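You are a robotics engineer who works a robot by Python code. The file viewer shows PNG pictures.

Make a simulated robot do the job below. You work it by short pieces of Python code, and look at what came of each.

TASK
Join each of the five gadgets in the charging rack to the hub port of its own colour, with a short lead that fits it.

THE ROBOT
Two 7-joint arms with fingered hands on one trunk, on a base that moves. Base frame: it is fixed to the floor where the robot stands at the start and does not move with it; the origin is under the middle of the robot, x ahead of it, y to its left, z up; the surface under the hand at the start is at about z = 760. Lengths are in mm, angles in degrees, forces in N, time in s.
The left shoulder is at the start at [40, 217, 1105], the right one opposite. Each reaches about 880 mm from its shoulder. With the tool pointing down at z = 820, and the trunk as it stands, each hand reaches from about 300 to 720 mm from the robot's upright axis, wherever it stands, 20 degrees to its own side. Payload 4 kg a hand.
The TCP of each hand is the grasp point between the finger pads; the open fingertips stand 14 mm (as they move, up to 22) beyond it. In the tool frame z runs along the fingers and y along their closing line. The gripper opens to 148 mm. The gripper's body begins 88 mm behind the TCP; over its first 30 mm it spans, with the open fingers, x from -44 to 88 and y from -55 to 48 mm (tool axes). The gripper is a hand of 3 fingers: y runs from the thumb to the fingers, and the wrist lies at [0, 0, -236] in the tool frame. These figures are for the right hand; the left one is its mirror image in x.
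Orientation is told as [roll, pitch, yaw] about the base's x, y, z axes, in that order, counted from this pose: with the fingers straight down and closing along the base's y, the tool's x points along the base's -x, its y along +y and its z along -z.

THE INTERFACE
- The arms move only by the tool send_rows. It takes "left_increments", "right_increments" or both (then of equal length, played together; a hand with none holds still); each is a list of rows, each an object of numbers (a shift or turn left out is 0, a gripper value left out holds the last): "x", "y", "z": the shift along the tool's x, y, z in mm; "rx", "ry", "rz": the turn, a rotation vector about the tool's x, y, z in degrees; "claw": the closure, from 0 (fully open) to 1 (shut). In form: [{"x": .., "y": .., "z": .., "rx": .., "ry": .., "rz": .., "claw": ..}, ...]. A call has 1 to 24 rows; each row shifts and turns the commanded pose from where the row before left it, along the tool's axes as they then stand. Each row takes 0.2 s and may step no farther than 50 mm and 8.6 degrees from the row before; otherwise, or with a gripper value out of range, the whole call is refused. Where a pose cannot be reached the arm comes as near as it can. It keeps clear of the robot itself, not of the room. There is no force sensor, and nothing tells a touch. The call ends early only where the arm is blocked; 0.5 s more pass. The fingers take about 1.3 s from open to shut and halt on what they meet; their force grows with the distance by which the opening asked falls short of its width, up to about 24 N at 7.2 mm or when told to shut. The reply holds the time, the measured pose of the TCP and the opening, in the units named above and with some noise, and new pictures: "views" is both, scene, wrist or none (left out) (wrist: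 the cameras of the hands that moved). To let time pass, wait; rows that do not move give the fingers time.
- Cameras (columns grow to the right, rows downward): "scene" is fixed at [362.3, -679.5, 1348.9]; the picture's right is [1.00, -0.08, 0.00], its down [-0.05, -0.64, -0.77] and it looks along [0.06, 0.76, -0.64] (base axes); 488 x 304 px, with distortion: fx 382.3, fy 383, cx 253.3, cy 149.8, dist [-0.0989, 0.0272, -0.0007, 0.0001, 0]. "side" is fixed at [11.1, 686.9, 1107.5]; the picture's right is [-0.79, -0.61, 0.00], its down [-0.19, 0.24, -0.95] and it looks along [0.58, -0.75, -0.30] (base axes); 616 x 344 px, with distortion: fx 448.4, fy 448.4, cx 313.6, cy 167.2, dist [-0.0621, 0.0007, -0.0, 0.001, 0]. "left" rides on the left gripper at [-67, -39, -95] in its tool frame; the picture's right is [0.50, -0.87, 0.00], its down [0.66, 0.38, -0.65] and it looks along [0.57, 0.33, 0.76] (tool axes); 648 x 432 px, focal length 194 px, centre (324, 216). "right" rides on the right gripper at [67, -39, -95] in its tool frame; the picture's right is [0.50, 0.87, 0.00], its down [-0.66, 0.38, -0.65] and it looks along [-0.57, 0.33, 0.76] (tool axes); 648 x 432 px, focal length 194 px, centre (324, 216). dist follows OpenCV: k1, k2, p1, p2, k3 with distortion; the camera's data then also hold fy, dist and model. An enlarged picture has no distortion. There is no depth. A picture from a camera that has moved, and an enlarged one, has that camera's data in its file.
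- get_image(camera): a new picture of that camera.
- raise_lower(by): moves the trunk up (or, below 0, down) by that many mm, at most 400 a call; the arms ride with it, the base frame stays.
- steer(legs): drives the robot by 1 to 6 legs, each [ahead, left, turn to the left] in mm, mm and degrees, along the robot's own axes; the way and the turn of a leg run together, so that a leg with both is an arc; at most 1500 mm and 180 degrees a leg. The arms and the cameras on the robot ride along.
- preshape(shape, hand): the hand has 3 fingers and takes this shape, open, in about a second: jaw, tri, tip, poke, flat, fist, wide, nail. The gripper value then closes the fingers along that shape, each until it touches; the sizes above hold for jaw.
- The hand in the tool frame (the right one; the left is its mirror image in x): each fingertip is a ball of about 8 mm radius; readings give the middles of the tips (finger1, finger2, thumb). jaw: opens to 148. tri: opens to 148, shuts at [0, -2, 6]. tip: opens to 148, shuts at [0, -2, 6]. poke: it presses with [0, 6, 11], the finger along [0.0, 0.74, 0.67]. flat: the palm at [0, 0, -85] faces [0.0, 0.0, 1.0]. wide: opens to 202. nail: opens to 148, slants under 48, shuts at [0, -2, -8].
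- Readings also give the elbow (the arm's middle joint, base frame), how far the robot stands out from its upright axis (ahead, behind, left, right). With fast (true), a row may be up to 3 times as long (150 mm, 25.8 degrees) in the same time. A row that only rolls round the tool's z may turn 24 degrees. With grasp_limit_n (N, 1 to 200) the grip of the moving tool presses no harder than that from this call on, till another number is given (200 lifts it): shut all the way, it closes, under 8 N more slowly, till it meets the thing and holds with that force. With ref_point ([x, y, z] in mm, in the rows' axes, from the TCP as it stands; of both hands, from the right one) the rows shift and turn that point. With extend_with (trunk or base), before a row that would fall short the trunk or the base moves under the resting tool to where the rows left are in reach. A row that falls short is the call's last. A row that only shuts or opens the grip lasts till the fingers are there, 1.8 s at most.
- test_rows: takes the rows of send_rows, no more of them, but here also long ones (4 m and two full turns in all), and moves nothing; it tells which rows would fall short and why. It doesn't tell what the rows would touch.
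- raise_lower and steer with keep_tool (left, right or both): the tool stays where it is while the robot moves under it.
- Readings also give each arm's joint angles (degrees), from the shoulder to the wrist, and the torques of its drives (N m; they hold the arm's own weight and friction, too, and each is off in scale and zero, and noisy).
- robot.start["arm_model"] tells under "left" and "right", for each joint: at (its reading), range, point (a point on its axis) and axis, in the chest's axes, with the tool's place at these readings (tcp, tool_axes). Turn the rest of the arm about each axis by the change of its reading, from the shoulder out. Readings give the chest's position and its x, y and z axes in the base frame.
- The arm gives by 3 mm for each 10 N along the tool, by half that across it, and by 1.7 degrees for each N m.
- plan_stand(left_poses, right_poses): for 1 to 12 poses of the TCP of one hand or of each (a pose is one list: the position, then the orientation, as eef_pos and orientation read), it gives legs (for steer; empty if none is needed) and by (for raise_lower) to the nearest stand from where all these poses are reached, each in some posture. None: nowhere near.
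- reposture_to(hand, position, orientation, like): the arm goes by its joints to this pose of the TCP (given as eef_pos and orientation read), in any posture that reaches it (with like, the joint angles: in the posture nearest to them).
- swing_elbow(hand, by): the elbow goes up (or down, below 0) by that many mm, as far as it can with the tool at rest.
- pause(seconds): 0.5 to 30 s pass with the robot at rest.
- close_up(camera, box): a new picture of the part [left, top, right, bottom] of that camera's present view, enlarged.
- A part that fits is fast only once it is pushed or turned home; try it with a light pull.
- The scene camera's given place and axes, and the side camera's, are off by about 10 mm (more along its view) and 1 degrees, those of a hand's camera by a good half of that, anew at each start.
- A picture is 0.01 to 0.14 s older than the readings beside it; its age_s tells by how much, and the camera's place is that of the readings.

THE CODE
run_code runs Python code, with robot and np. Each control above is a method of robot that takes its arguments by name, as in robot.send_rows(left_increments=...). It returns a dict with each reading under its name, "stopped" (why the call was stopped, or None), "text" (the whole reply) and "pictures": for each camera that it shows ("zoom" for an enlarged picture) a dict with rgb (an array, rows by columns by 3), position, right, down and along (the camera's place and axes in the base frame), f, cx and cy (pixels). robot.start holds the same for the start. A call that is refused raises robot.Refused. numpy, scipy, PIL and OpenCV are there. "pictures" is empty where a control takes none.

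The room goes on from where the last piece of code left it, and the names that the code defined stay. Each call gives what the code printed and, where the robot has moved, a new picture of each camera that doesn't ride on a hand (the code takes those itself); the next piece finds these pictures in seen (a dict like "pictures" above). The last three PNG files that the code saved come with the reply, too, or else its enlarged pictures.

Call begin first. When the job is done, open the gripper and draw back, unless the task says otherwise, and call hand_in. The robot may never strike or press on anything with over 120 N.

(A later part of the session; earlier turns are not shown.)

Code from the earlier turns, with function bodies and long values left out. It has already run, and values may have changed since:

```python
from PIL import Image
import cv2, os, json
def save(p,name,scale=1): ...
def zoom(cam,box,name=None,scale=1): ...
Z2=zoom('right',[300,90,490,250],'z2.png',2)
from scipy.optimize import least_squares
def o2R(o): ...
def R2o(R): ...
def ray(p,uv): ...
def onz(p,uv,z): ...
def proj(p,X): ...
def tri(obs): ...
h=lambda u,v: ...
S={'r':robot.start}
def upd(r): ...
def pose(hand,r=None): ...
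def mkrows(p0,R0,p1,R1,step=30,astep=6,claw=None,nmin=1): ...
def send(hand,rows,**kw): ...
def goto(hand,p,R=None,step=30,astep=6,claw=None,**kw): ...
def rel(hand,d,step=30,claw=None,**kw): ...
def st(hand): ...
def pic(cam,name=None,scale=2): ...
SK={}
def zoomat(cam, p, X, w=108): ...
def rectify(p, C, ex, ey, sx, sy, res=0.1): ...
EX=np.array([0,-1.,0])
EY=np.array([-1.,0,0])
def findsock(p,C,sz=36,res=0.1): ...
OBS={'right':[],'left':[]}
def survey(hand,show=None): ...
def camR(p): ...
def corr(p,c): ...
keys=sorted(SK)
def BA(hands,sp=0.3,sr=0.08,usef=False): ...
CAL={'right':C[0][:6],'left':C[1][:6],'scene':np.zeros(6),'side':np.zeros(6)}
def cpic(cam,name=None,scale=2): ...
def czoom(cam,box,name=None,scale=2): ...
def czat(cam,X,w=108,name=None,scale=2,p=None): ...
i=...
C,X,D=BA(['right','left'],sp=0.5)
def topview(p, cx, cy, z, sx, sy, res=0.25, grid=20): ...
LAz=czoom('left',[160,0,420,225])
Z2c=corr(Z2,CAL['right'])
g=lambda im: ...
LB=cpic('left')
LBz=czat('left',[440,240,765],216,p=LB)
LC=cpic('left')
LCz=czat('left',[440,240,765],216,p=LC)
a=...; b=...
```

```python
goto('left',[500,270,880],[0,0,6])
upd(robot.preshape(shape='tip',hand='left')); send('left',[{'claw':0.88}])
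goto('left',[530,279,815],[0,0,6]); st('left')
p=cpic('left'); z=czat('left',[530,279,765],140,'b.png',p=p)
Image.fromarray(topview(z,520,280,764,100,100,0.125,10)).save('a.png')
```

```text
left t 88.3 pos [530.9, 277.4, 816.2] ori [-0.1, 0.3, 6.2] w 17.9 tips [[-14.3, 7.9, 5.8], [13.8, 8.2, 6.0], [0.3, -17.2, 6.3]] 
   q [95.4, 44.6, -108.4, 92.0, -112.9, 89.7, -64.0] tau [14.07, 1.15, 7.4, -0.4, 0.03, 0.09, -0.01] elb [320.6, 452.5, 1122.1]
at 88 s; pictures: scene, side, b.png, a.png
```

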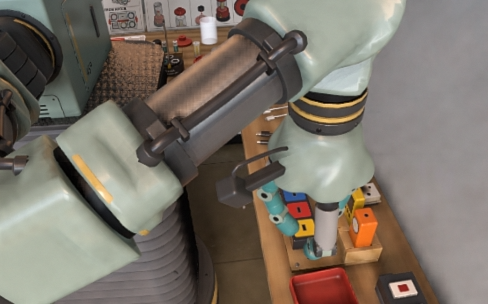

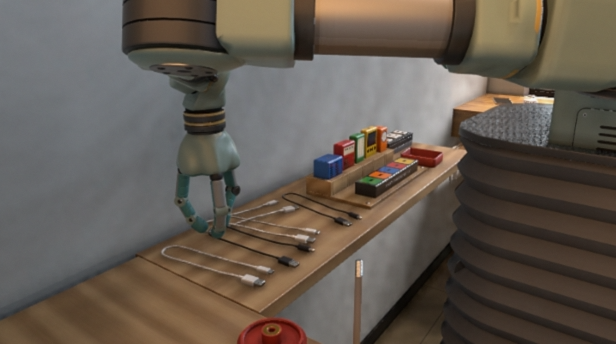

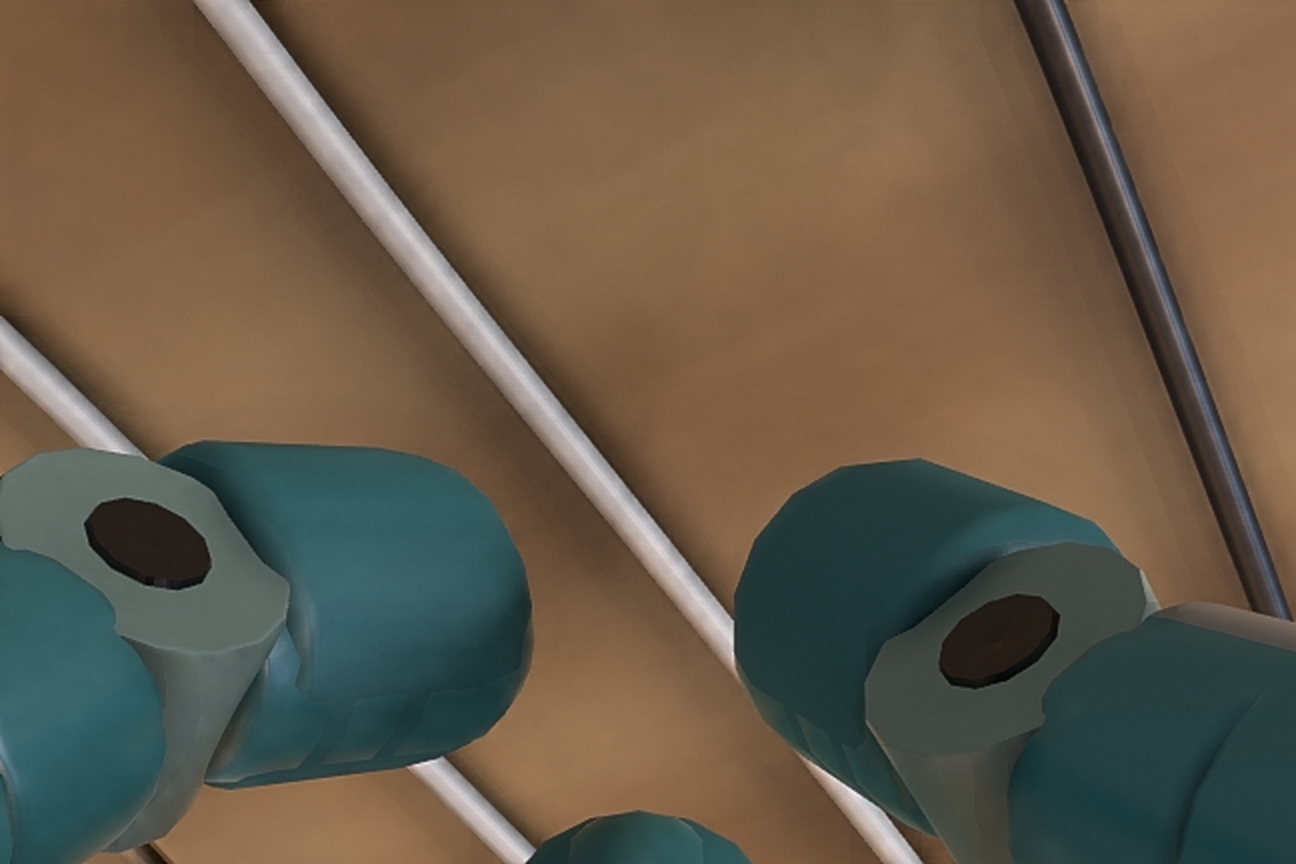

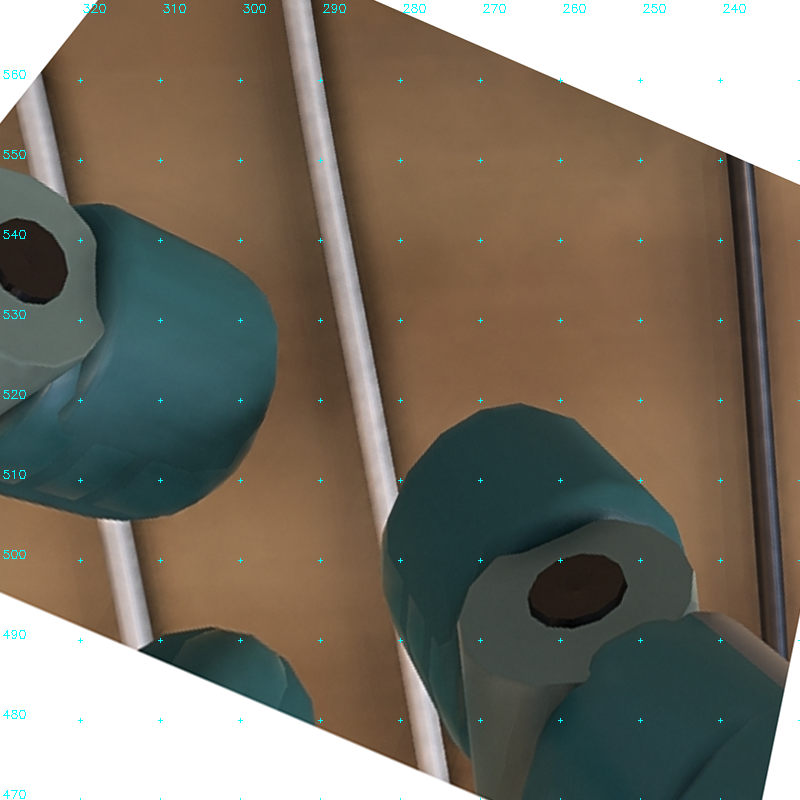

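```python
goto('left',[530,288,790],[0,0,10]); st('left')
for i in range(12):
    r=rel('left',[0,0,-1.5]); print(r['left_eef_pos'],r['left_orientation'],r['left_joint torques'],[t[2] for t in r['left_fingertips']],r['left_gripper_width'],r['stopped'])
    if r['left_eef_pos'][2]<775: break
z=czat('left',[530,286,765],140,'b.png')
```

```text
left t 89.0 pos [528.6, 288.6, 788.8] ori [0.1, 0.1, 9.7] w 17.9 tips [[-14.3, 7.9, 5.8], [13.8, 8.2, 6.0], [0.3, -17.2, 6.3]] 
   q [92.3, 45.5, -108.4, 91.2, -114.4, 87.0, -60.4] tau [14.75, 1.51, 6.82, -0.91, 0.05, 0.11, -0.04] elb [316.7, 454.6, 1105.9]
[528.3, 289.7, 787.6] [0.2, 0.0, 9.7] [14.23, 0.93, 7.19, -0.54, 0.06, 0.11, 0.02] [5.8, 6.0, 6.3] 17.9 None
[529.3, 289.2, 787.2] [0.2, 0.0, 9.6] [13.87, 0.61, 7.2, -0.59, 0.05, 0.16, -0.08] [5.8, 6.0, 6.3] 17.9 None
[530.3, 289.8, 785.8] [0.2, 0.0, 9.6] [13.57, 2.17, 7.07, -1.14, 0.05, 0.08, -0.12] [5.8, 6.0, 6.3] 17.9 None
[531.1, 289.9, 785.8] [0.2, 0.0, 9.7] [14.29, 1.0, 7.09, -0.85, 0.13, 0.11, -0.02] [5.8, 6.0, 6.3] 17.9 None
[529.9, 290.1, 783.7] [0.2, 0.0, 9.6] [14.35, 2.13, 7.2, -0.87, 0.11, 0.1, -0.12] [5.8, 6.0, 6.3] 17.9 None
[529.1, 290.3, 781.8] [0.2, 0.0, 9.7] [14.39, 1.18, 6.8, -0.82, 0.1, 0.08, 0.0] [5.8, 6.0, 6.3] 17.9 None
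[529.5, 290.1, 781.0] [0.2, 0.0, 9.7] [13.98, 1.95, 6.95, -0.76, 0.16, 0.13, -0.11] [5.8, 6.0, 6.3] 17.9 None
[528.6, 290.2, 778.2] [0.2, 0.0, 9.7] [13.9, 0.94, 7.34, -0.7, 0.02, 0.05, -0.06] [5.8, 6.0, 6.3] 17.9 None
[529.5, 290.6, 776.9] [0.2, 0.0, 9.7] [13.64, 0.7, 7.08, -0.79, 0.1, 0.09, -0.02] [5.8, 6.0, 6.3] 17.9 None
[528.9, 288.5, 775.6] [0.2, 0.0, 9.6] [13.69, 2.01, 6.31, -0.88, 0.18, 0.31, -0.12] [5.8, 6.0, 6.3] 17.9 None
[529.0, 288.7, 775.5] [0.2, 0.0, 9.7] [12.59, 0.77, 6.08, -0.56, 0.13, 0.12, 0.02] [5.8, 6.0, 6.3] 18.0 None
[529.2, 288.6, 775.3] [0.2, -0.2, 9.6] [11.45, 1.46, 5.72, -1.25, 0.0, -0.07, -0.12] [5.8, 5.9, 6.0] 18.7 None
at 95 s; pictures: scene, side, b.png
```

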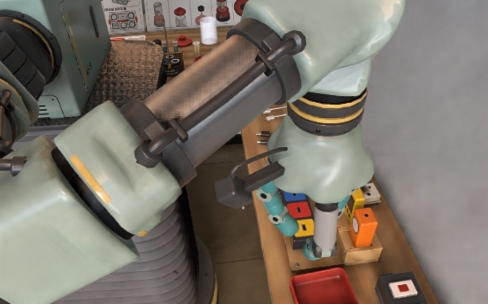

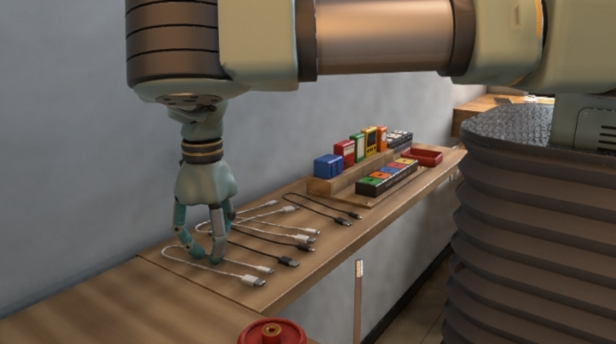

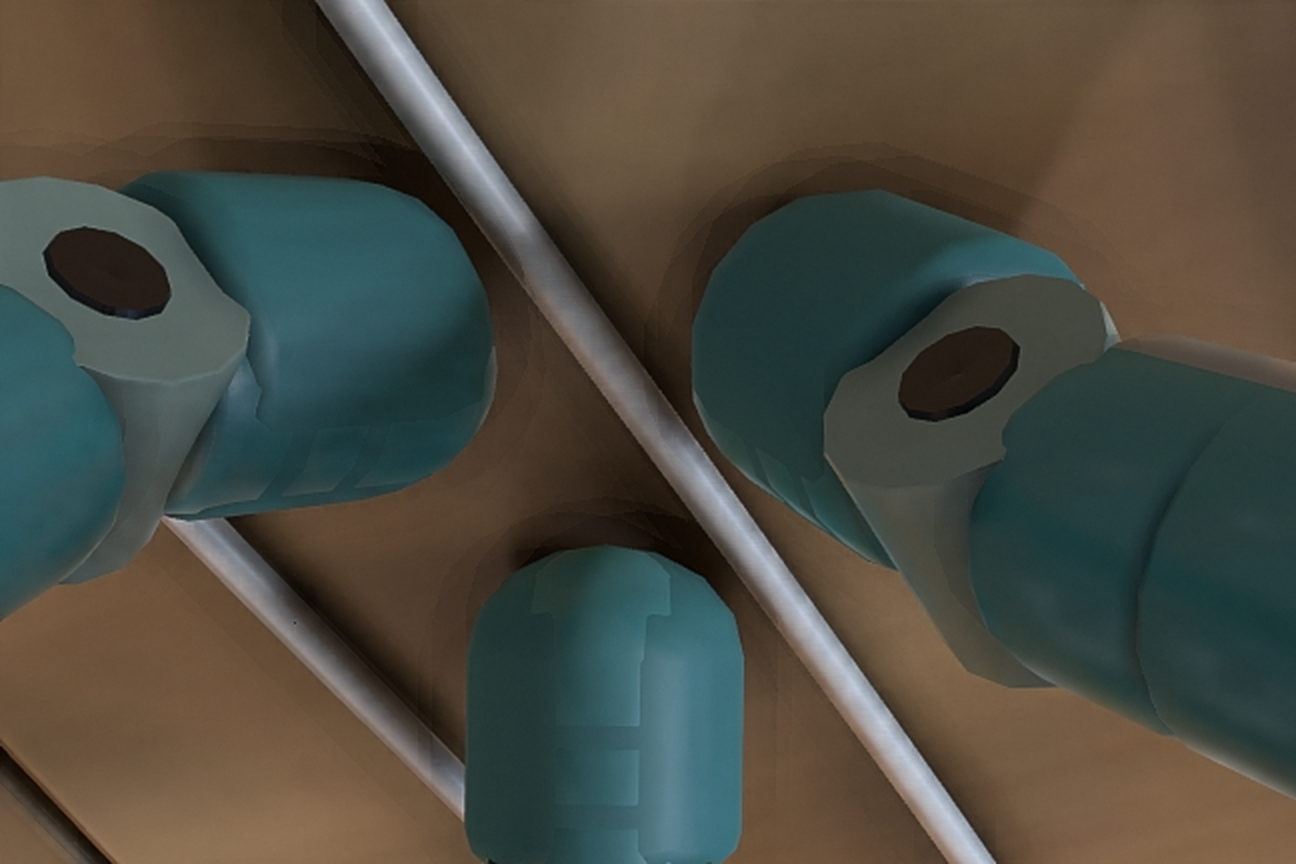

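```python
rel('left',[0,0,1.5]); st('left')
send('left',[{'claw':1.0}],grasp_limit_n=12); st('left')
z=czat('left',[530,286,765],140,'a.png',1)
rel('left',[0,0,24],step=6); st('left')
z=czat('left',[530,286,785],200,'b.png',1)
z=czoom('side',[130,170,330,310],'c.png',1.5)
```

```text
left t 95.4 pos [529.1, 288.5, 775.6] ori [0.2, -0.1, 9.6] w 17.0 tips [[-14.3, 7.9, 5.8], [15.4, 8.3, 5.9], [0.6, -16.1, 6.0]] 
   q [90.6, 45.2, -108.4, 90.5, -114.9, 85.4, -59.8] tau [13.29, 1.94, 5.74, -0.15, 0.09, 0.35, 0.02] elb [320.3, 455.0, 1100.6]
left t 96.2 pos [528.3, 289.2, 774.5] ori [0.2, -0.1, 9.7] w 0.2 tips [[-8.3, 5.1, 6.1], [7.1, 3.9, 6.1], [0.0, -8.4, 5.6]] 
   q [90.6, 45.2, -108.4, 90.6, -114.9, 85.5, -59.7] tau [12.95, 1.51, 5.74, -0.88, -0.08, 0.09, -0.1] elb [320.3, 455.0, 1100.6]
left t 97.6 pos [528.6, 289.7, 796.8] ori [0.3, -0.1, 9.6] w 0.2 tips [[-5.8, 3.3, 6.6], [4.6, 2.7, 7.1], [-0.6, -5.6, 6.8]] 
   q [93.5, 45.4, -109.5, 91.7, -113.7, 86.7, -60.0] tau [14.36, 1.26, 7.31, -1.08, 0.16, 0.25, -0.12] elb [314.7, 456.6, 1116.8]
at 98 s; pictures: scene, side, a.png, b.png, c.png
```

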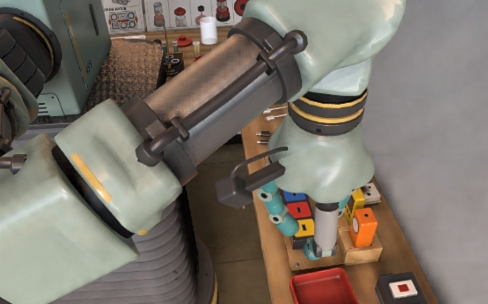

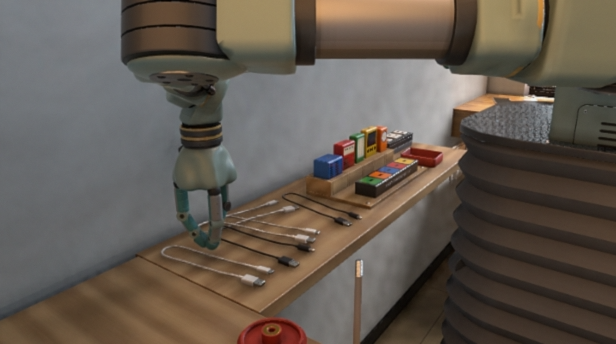

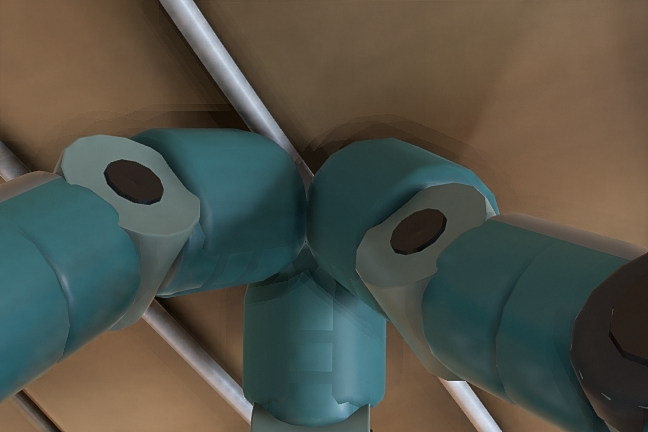

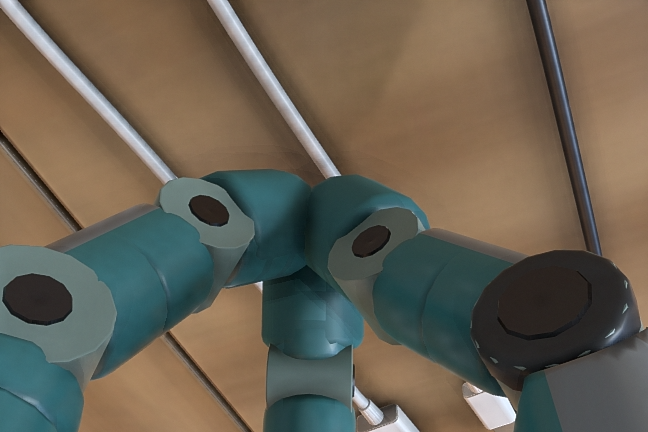

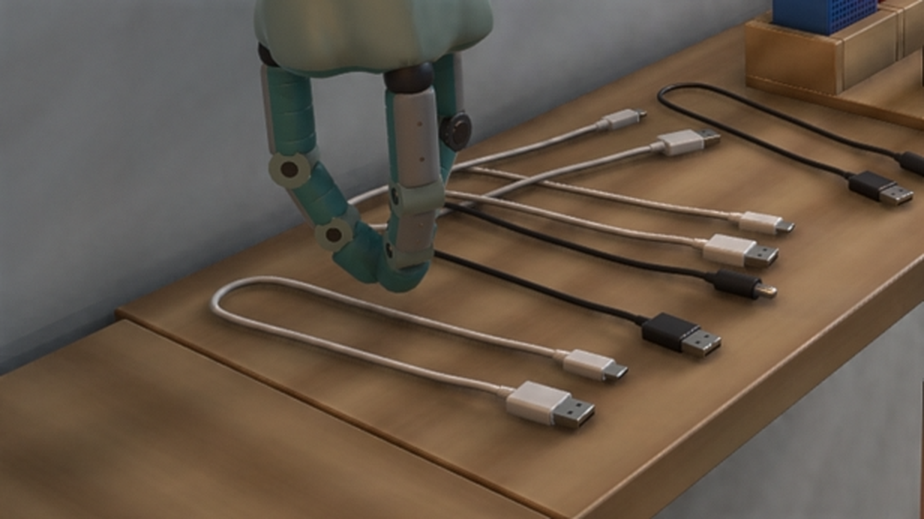

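```python
TZ=762.0
goto('left',[470,300,830],[0,0,-20])
upd(robot.preshape(shape='nail',hand='left')); send('left',[{'claw':0.81}])
goto('left',[430,297,800],[0,0,-51]); st('left')
def tipsw(hand):
    tp,tR=pose(hand); return np.array([tp+tR@np.array(t) for t in S['r'][hand+'_fingertips']])
def topov(hand,cx,cy,z,sz=90,res=0.125,w=150,name='a.png'):
    zz=czat(hand,[cx,cy,z],w)
    im=topview(zz,cx,cy,z,sz,sz,res,10)
    for t in list(tipsw(hand))+[pose(hand)[0]]:
        u=(cy-t[1])/res+im.shape[1]/2;v=(cx-t[0])/res+im.shape[0]/2
        cv2.circle(im,(int(u),int(v)),int(8/res) if not np.allclose(t,pose(hand)[0]) else 4,(255,255,0),1)
    if name: Image.fromarray(im).save(name)
    return im
topov('left',430,300,TZ+7.5);
```

```text
left t 106.9 pos [429.8, 296.2, 799.2] ori [0.1, -0.1, -50.9] w 28.8 tips [[-19.1, 11.3, -7.7], [19.0, 11.1, -7.9], [0.3, -22.7, -8.1]] 
   q [99.7, 55.8, -117.6, 115.7, -117.7, 82.8, -105.5] tau [11.4, 0.33, 6.46, -0.3, 0.13, 0.18, -0.14] elb [266.9, 503.3, 1134.2]
at 107 s; pictures: scene, side, a.png
```

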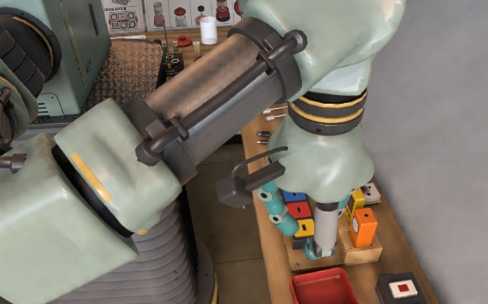

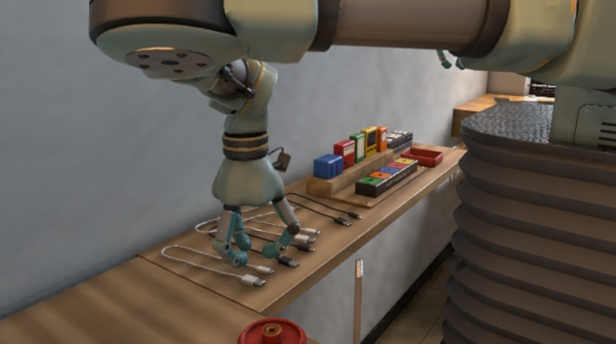

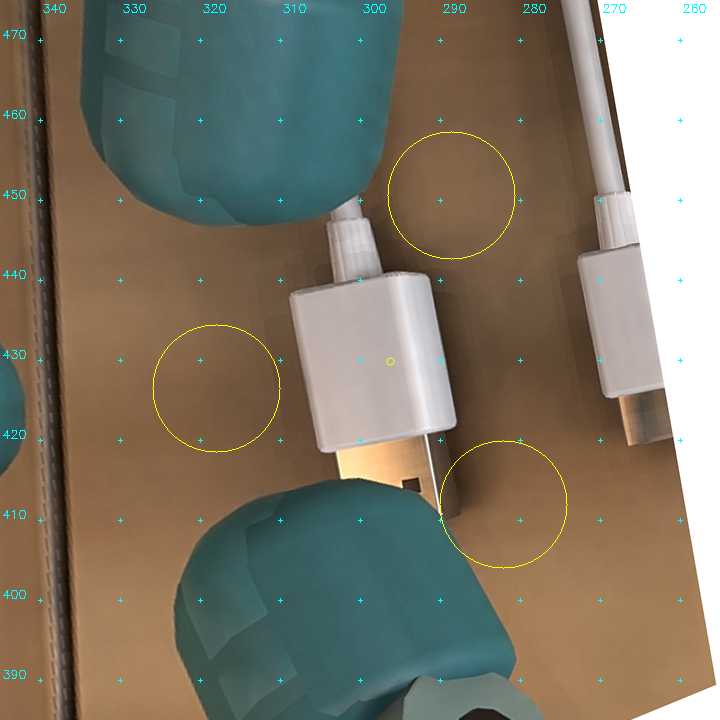

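```python
goto('left',[429.6,296.4,770]); st('left')
for i in range(8):
    r=rel('left',[0,0,-1.5]); print(r['left_eef_pos'],r['left_joint torques'],[t[2] for t in r['left_fingertips']],r['left_gripper_width'],r['stopped'])
    if r['left_eef_pos'][2]<761 or i==6: break
z=czat('left',[430,299,765],140,'a.png',1)
z=czoom('side',[200,230,300,300],'c.png',1.5)
```

```text
left t 107.5 pos [431.2, 296.8, 770.5] ori [0.0, 0.1, -50.8] w 28.8 tips [[-19.1, 11.3, -7.7], [19.0, 11.1, -7.9], [0.3, -22.7, -8.1]] 
   q [95.8, 55.1, -117.9, 114.0, -119.6, 79.6, -103.9] tau [11.07, 0.45, 6.8, 0.59, 0.09, 0.09, -0.02] elb [271.8, 500.6, 1117.3]
[431.5, 295.4, 770.8] [11.34, 0.23, 6.43, -0.44, 0.1, 0.15, 0.02] [-7.7, -7.9, -8.1] 28.8 None
[430.2, 295.5, 769.5] [11.16, 1.26, 6.58, -0.49, 0.09, 0.11, -0.12] [-7.7, -7.9, -8.1] 28.8 None
[431.4, 295.8, 767.6] [11.03, 0.02, 6.44, -0.4, 0.05, 0.13, -0.01] [-7.7, -7.9, -8.1] 28.8 None
[430.3, 295.5, 766.8] [10.76, 0.0, 6.61, -0.31, 0.04, 0.14, -0.04] [-7.7, -7.9, -8.1] 28.8 None
[430.6, 294.7, 764.6] [10.67, 0.23, 6.3, -0.32, 0.11, 0.04, -0.02] [-7.7, -7.9, -8.1] 28.8 None
[430.2, 296.6, 763.7] [11.13, 1.03, 6.61, -0.06, 0.15, 0.18, -0.07] [-7.7, -7.9, -8.1] 28.8 None
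[429.7, 295.4, 762.1] [10.73, 1.14, 6.65, -0.22, 0.14, 0.1, -0.11] [-7.7, -7.9, -8.1] 28.8 None
at 111 s; pictures: scene, side, a.png, c.png
```

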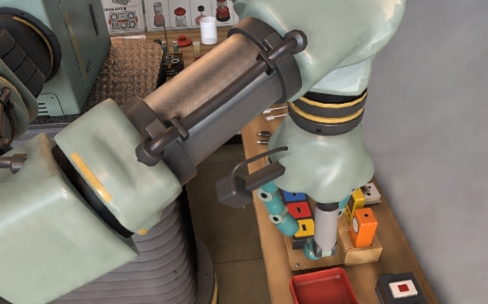

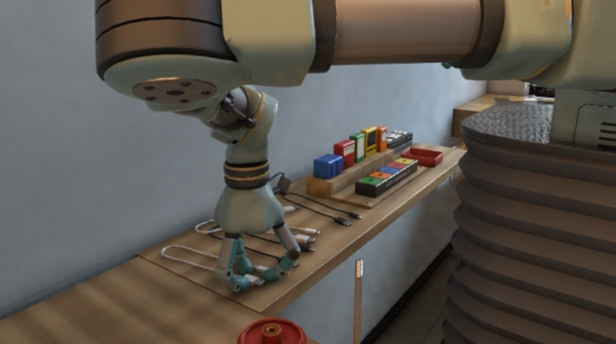

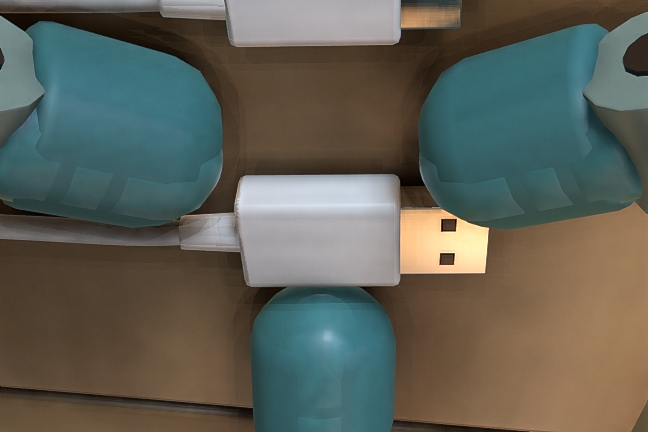

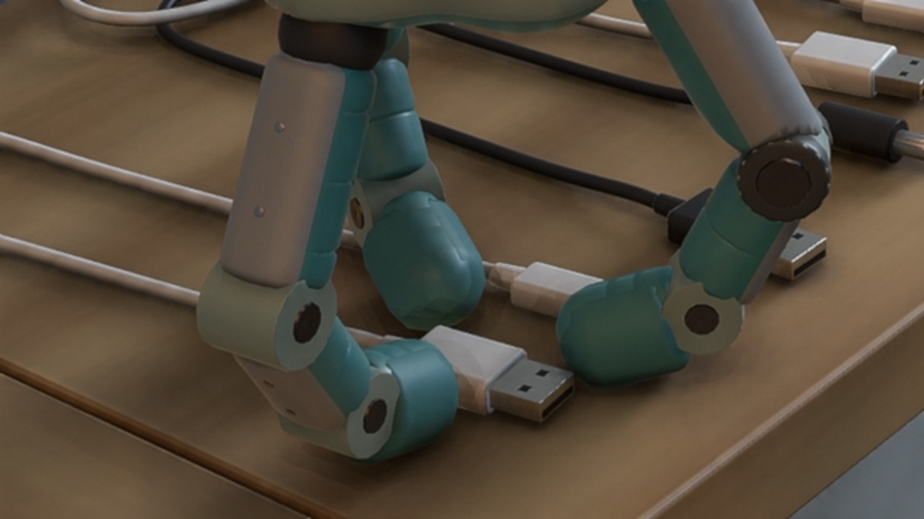

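```python
for i in range(4):
    r=rel('left',[0,0,-1.0]); print(r['left_eef_pos'],r['left_joint torques'],[t[2] for t in r['left_fingertips']],r['left_gripper_width'],r['stopped'])
    if r['left_joint torques'][0]<10.0: break
send('left',[{'claw':1.0}],grasp_limit_n=5); st('left')
z=czat('left',[430,299,765],140,'a.png',1)
rel('left',[0,0,24],step=6); st('left')
z=czat('left',[430,299,788],140,'b.png',1)
z=czoom('side',[170,205,300,295],'c.png',1.5)
```

```text
[430.5, 295.7, 760.4] [11.21, 0.19, 6.32, 0.29, 0.05, 0.15, -0.01] [-7.7, -7.9, -8.1] 28.8 None
[430.1, 295.9, 760.6] [10.48, 0.08, 6.57, -0.14, 0.04, 0.05, -0.13] [-7.7, -7.9, -7.7] 28.8 None
[430.1, 295.8, 760.5] [10.38, 0.19, 6.1, -0.1, 0.03, -0.05, -0.06] [-7.7, -7.9, -7.7] 28.9 None
[430.2, 295.8, 760.2] [9.67, 1.07, 5.58, -0.72, 0.09, 0.11, -0.08] [-7.7, -7.9, -7.7] 28.7 None
left t 114.0 pos [431.2, 296.3, 760.2] ori [0.3, -0.2, -50.9] w 20.0 tips [[-14.4, 8.0, -8.4], [16.0, 9.2, -8.9], [-0.2, -19.5, -6.9]] 
   q [94.1, 54.8, -118.0, 113.2, -120.4, 78.2, -103.4] tau [9.39, 0.38, 5.17, -0.35, 0.25, 0.3, -0.09] elb [272.4, 501.3, 1111.4]
left t 115.4 pos [430.4, 296.3, 781.5] ori [0.2, -0.1, -50.9] w 19.9 tips [[-14.1, 8.2, -8.4], [15.2, 8.4, -8.2], [-0.6, -18.2, -8.8]] 
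   q [97.0, 55.5, -117.5, 114.6, -119.0, 80.9, -104.7] tau [11.97, 0.69, 6.57, 0.4, 0.2, 0.28, -0.07] elb [269.2, 500.2, 1123.0]
at 115 s; pictures: scene, side, a.png, b.png, c.png
```

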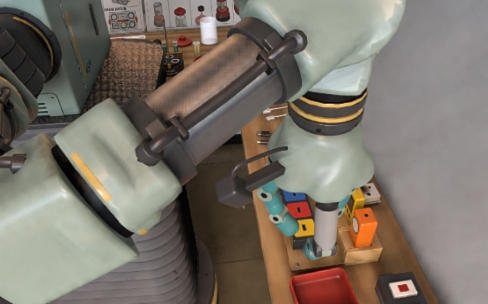

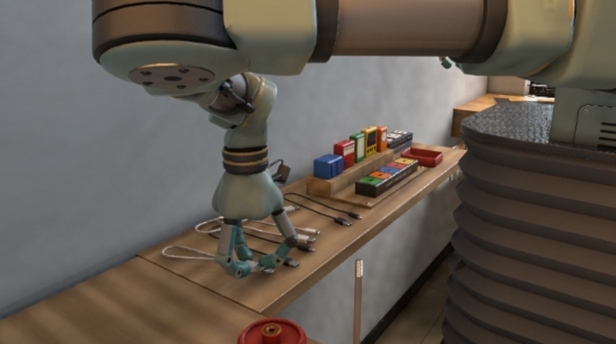

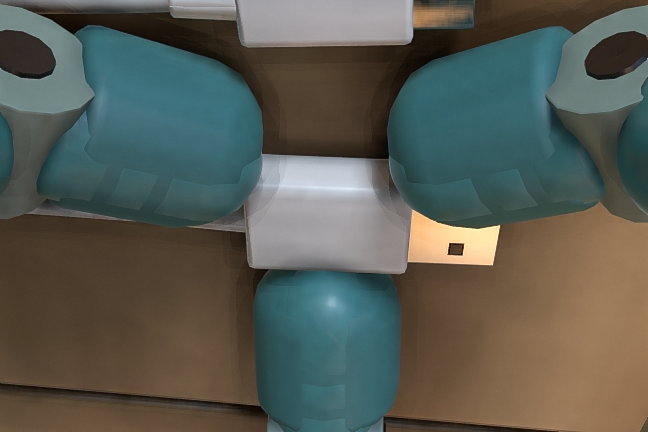

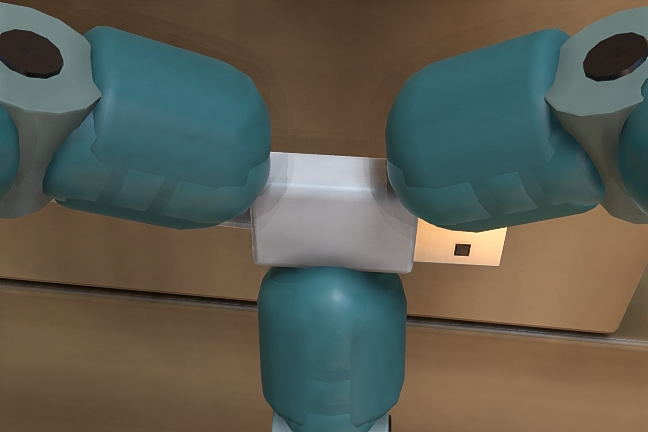

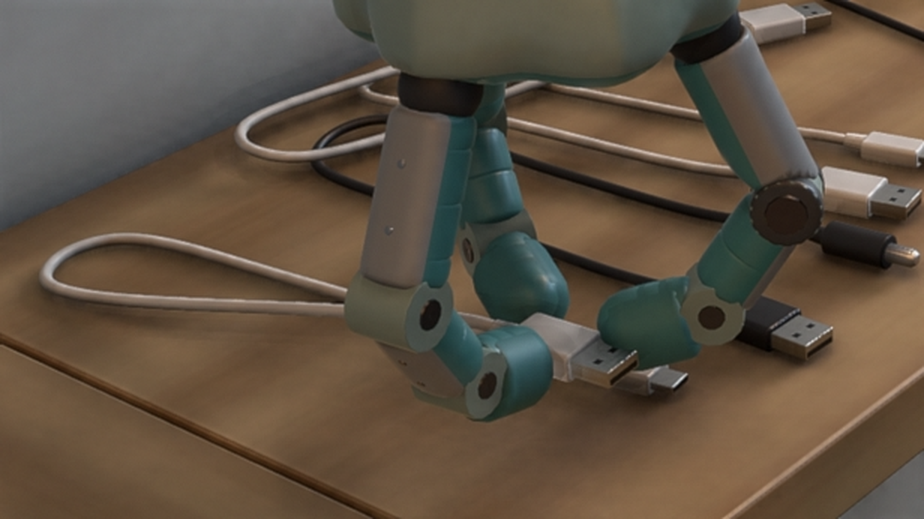

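```python
goto('left',[450,290,900],step=15,grasp_limit_n=8); st('left')
z=czoom('side',[100,100,380,320],'a.png',1.5)
goto('left',[460,280,1020],step=15); st('left')
z=czoom('side',[60,0,400,320],'b.png',1.5)
```

```text
left t 117.5 pos [449.6, 289.6, 900.7] ori [0.1, -0.1, -50.8] w 19.5 tips [[-13.5, 7.8, -9.4], [14.6, 9.2, -8.7], [-0.4, -18.2, -8.1]] 
   q [112.3, 54.2, -115.3, 112.6, -109.1, 94.1, -114.4] tau [11.19, -2.6, 6.87, -1.51, 0.18, 0.28, -0.08] elb [261.6, 495.8, 1185.0]
left t 120.3 pos [459.8, 281.4, 1021.0] ori [0.1, -0.1, -50.8] w 18.9 tips [[-13.5, 7.8, -9.4], [14.6, 9.2, -8.7], [-0.4, -18.2, -8.1]] 
   q [125.5, 50.0, -112.9, 104.9, -102.4, 108.6, -125.3] tau [11.51, -4.34, 6.45, -2.63, 0.2, 0.24, -0.11] elb [256.1, 474.9, 1245.6]
at 120 s; pictures: scene, side, a.png, b.png
```

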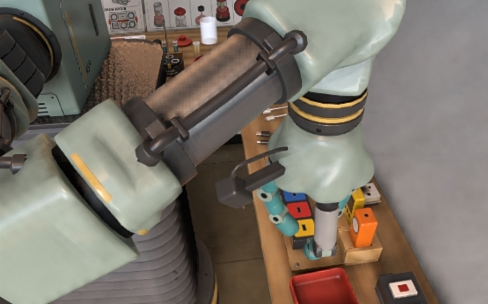

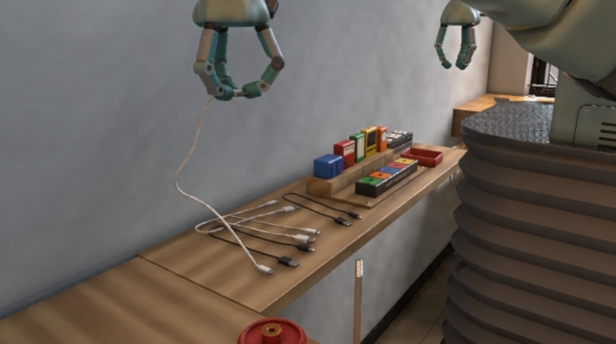

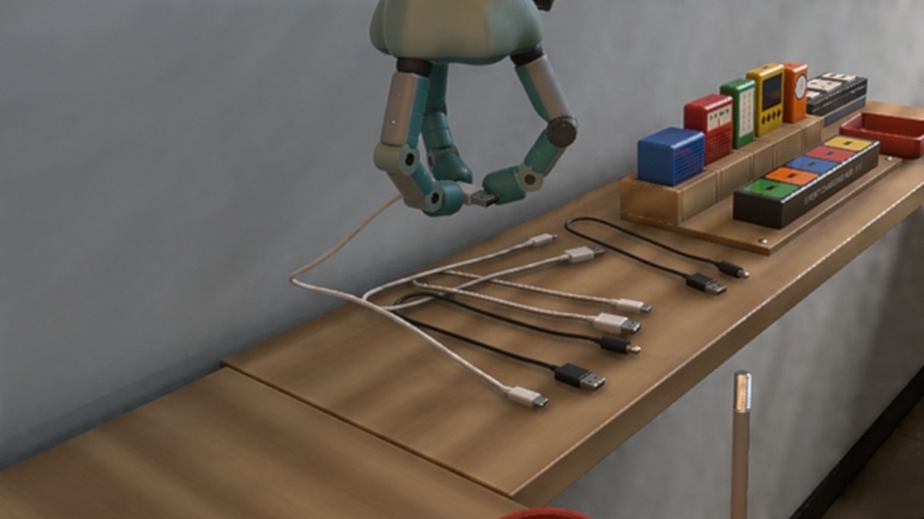

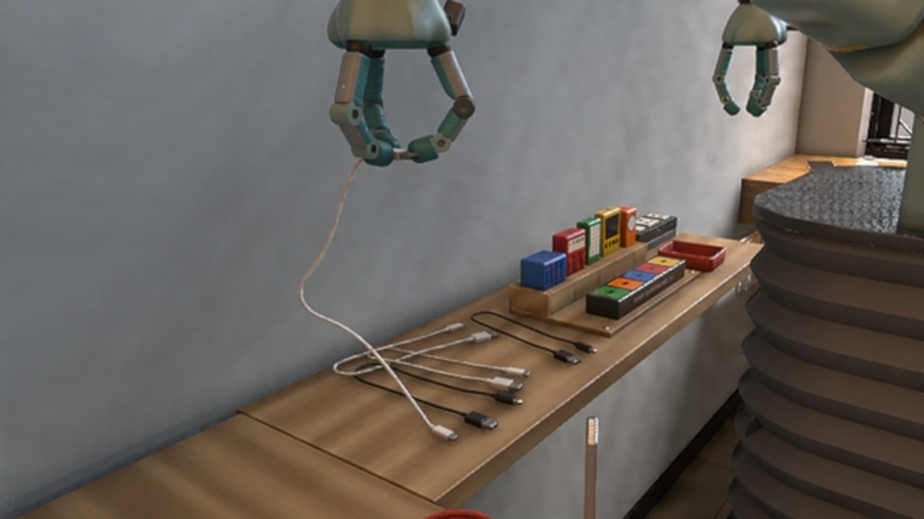

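```python
SZ1=zoom('side',[305,115,425,200]); SZ2=zoom('side',[230,190,370,280])
def ov(p,pts,name=None,scale=2,col=(255,255,0)):
    im=cv2.resize(np.ascontiguousarray(p['rgb']),None,fx=scale,fy=scale,interpolation=cv2.INTER_CUBIC)
    for k,X in (pts.items() if isinstance(pts,dict) else enumerate(pts)):
        uv=proj(p,X)*scale; cv2.drawMarker(im,(int(uv[0]),int(uv[1])),col,0,9,1); cv2.putText(im,str(k),(int(uv[0])+5,int(uv[1])-5),0,0.4,col,1)
    if name: Image.fromarray(im).save(name)
    return im
ov(SZ1,SK,'a.png');ov(SZ2,{},'b.png')
Image.fromarray(np.hstack([topview(LCz,430,200,767.5,110,90,0.125,10),topview(Z2c,430,50,767.5,70,90,0.125,10)])).save('c.png')
```

```text
at 121 s; pictures: a.png, b.png, c.png
```

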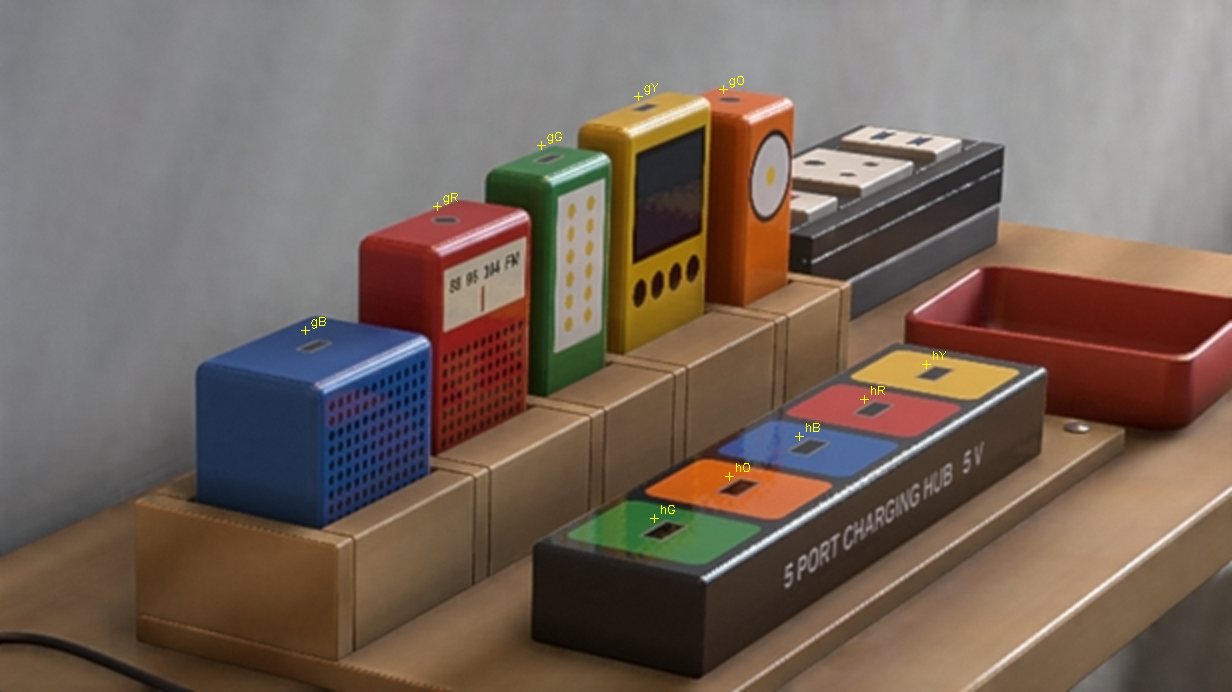

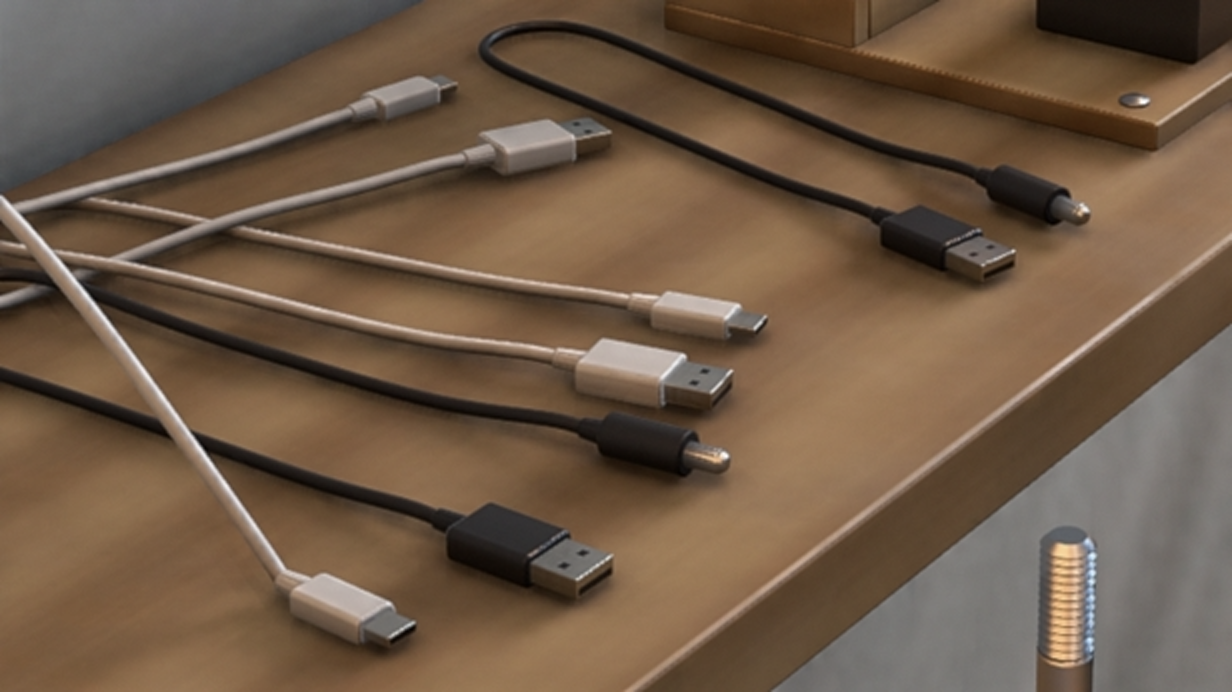

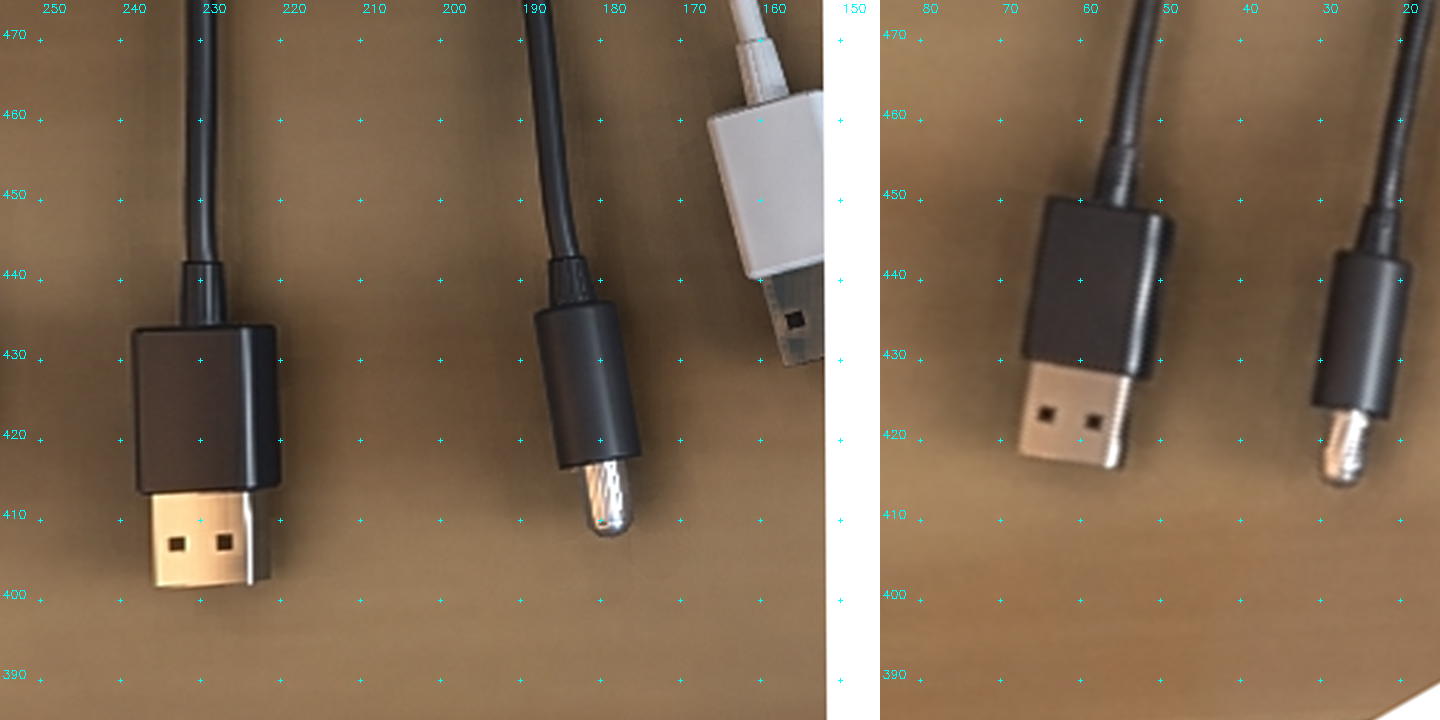

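```python
cs=[(SZ1,h(*uv),SK[k]) for k,uv in dict(gB=(313.5,346.5),gR=(445.5,220),gG=(548,159),gY=(645,107.5),gO=(731,99.5),hG=(664,531.5),hO=(738,487.5),hB=(808,447.5),hR=(873.5,410),hY=(933,373.5)).items()]
cs+=[(SZ2,h(573,559),np.array([407.1,229.9,767.5])),(SZ2,h(982,249),np.array([422.8,61.3,767.5]))]
def fitcam(cs):
    f=lambda c:np.r_[np.concatenate([(proj(corr(p,c),X)-uv)/0.5 for p,uv,X in cs]),c[:3]/10,c[3:]/1]
    s=least_squares(f,np.zeros(6),loss='soft_l1'); print(s.x,'\n',s.fun[:-6]*0.5); return s.x
CAL['side']=fitcam(cs)
def test(hand,p,o):
    p0,R0=pose(hand); R=o2R(o) if np.shape(o)==(3,) else o
    t=robot.test_rows(**{hand+'_increments':mkrows(p0,R0,np.array(p,float),R,100,20)}); return t
t=test('left',[470,280,1220],[0,0,-51]); print(t)
```

```text
[-0.72 -7.08  0.94 -0.15 -0.09  0.41] 
 [-0.17  0.36 -0.36  0.18  0.14 -0.44  0.1  -0.47 -0.46 -0.67 -0.16  0.73  0.17  0.79  0.08  0.34  0.05 -0.13  1.01  0.08  0.29 -0.35 -0.38 -0.19]
{'stopped': None, 'text': 'every row is in reach\nleft fingertips at the last pose, as now bent (base frame): [[484.0, 274.0, 1228.0], [467.0, 297.0, 1228.0], [456.0, 269.0, 1228.0]]', 'every row is in reach': '', 'left fingertips at the last pose, as now bent (base frame)': [[484.0, 274.0, 1228.0], [467.0, 297.0, 1228.0], [456.0, 269.0, 1228.0]], 'pictures': {}}
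at 121 s; pictures: scene, side
```

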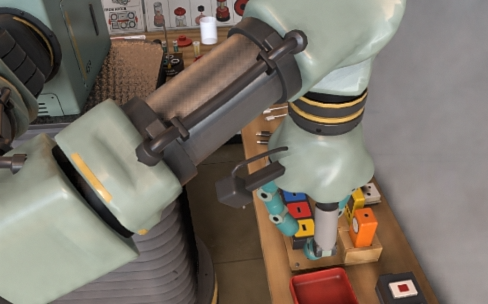

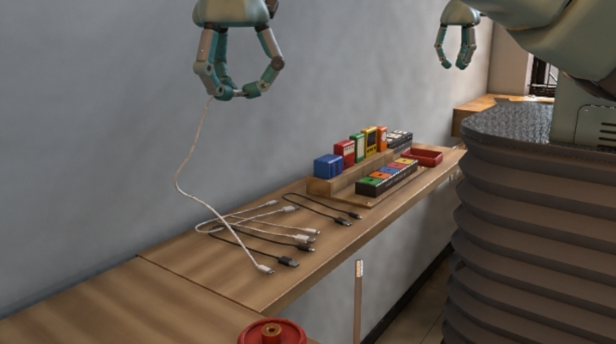

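```python
print(test('right',[540,-430,1050],[0,-55,0])['text'][:150])
goto('right',[540,-430,1050],[0,-55,0]); st('right')
pic('right','a.png',1.5);
```

```text
every row is in reach
right fingertips at the last pose, as now bent (base frame): [[535.0, -420.0, 1032.0], [554.0, -419.0, 1059.0], [545.0, -448.0, 
right t 124.0 pos [539.3, -427.5, 1048.9] ori [-0.6, -55.0, 0.3] w 21.4 tips [[17.1, 9.2, 6.5], [-16.3, 9.6, 6.1], [-0.4, -19.3, 6.1]] 
   q [87.7, 82.4, -71.6, 121.2, -138.8, 72.8, 114.4] tau [8.0, 0.98, 7.04, -1.33, -0.54, -0.62, -0.21] elb [113.9, -574.1, 1114.3]
at 124 s; pictures: scene, side, a.png
```

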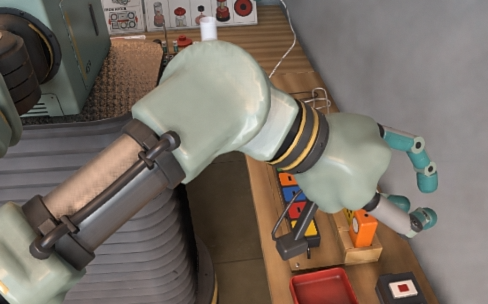

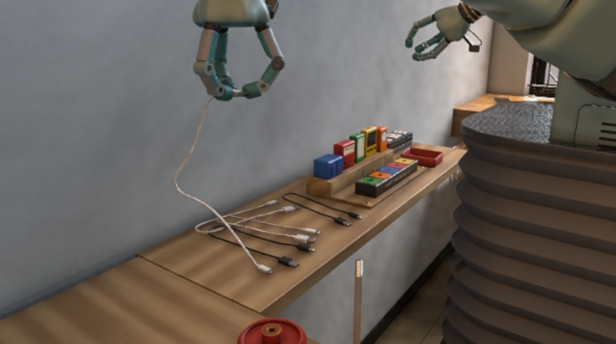

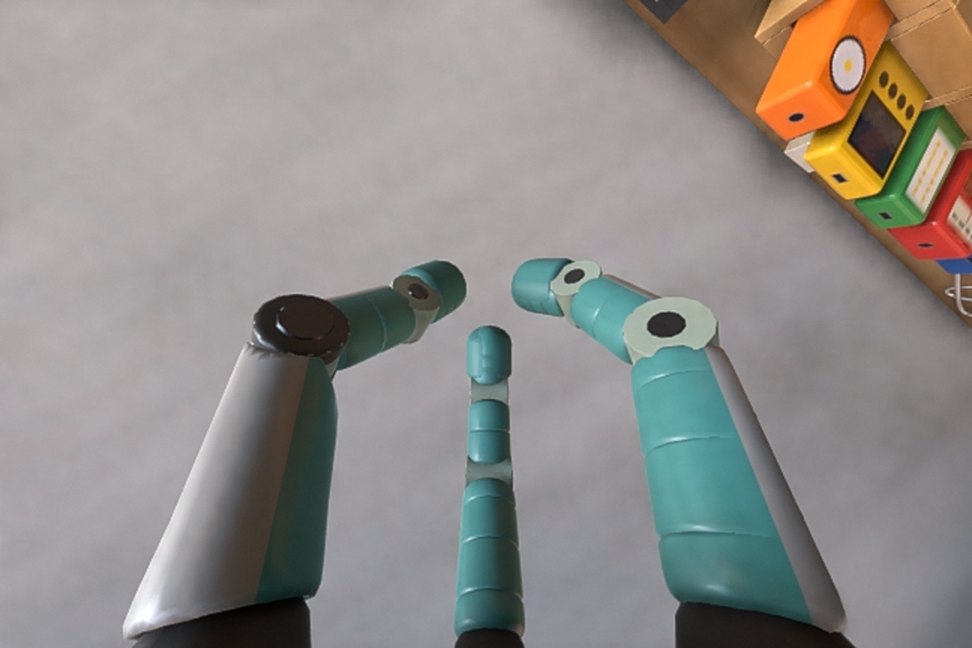

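```python
goto('right',[450,-330,1020],[0,0,0])
goto('left',[450,280,1140],step=12); 
z=czoom('side',[60,0,400,320],'a.png',1.5)
goto('left',[460,280,1240],step=10); st('left')
upd(robot.pause(seconds=2))
z=czoom('side',[60,0,400,320],'b.png',1.5)
cpic('left','c.png',1.5);
```

```text
left t 132.4 pos [461.0, 281.6, 1241.7] ori [0.1, -0.1, -50.7] w 18.5 tips [[-14.3, 7.9, -7.9], [13.6, 9.3, -9.0], [-0.4, -18.2, -8.1]] 
   q [148.2, 33.1, -123.6, 71.4, -100.2, 138.5, -162.9] tau [10.32, -4.58, 5.19, -3.37, 0.13, 0.2, -0.02] elb [222.7, 394.7, 1372.9]
at 134 s; pictures: scene, side, a.png, b.png, c.png
```

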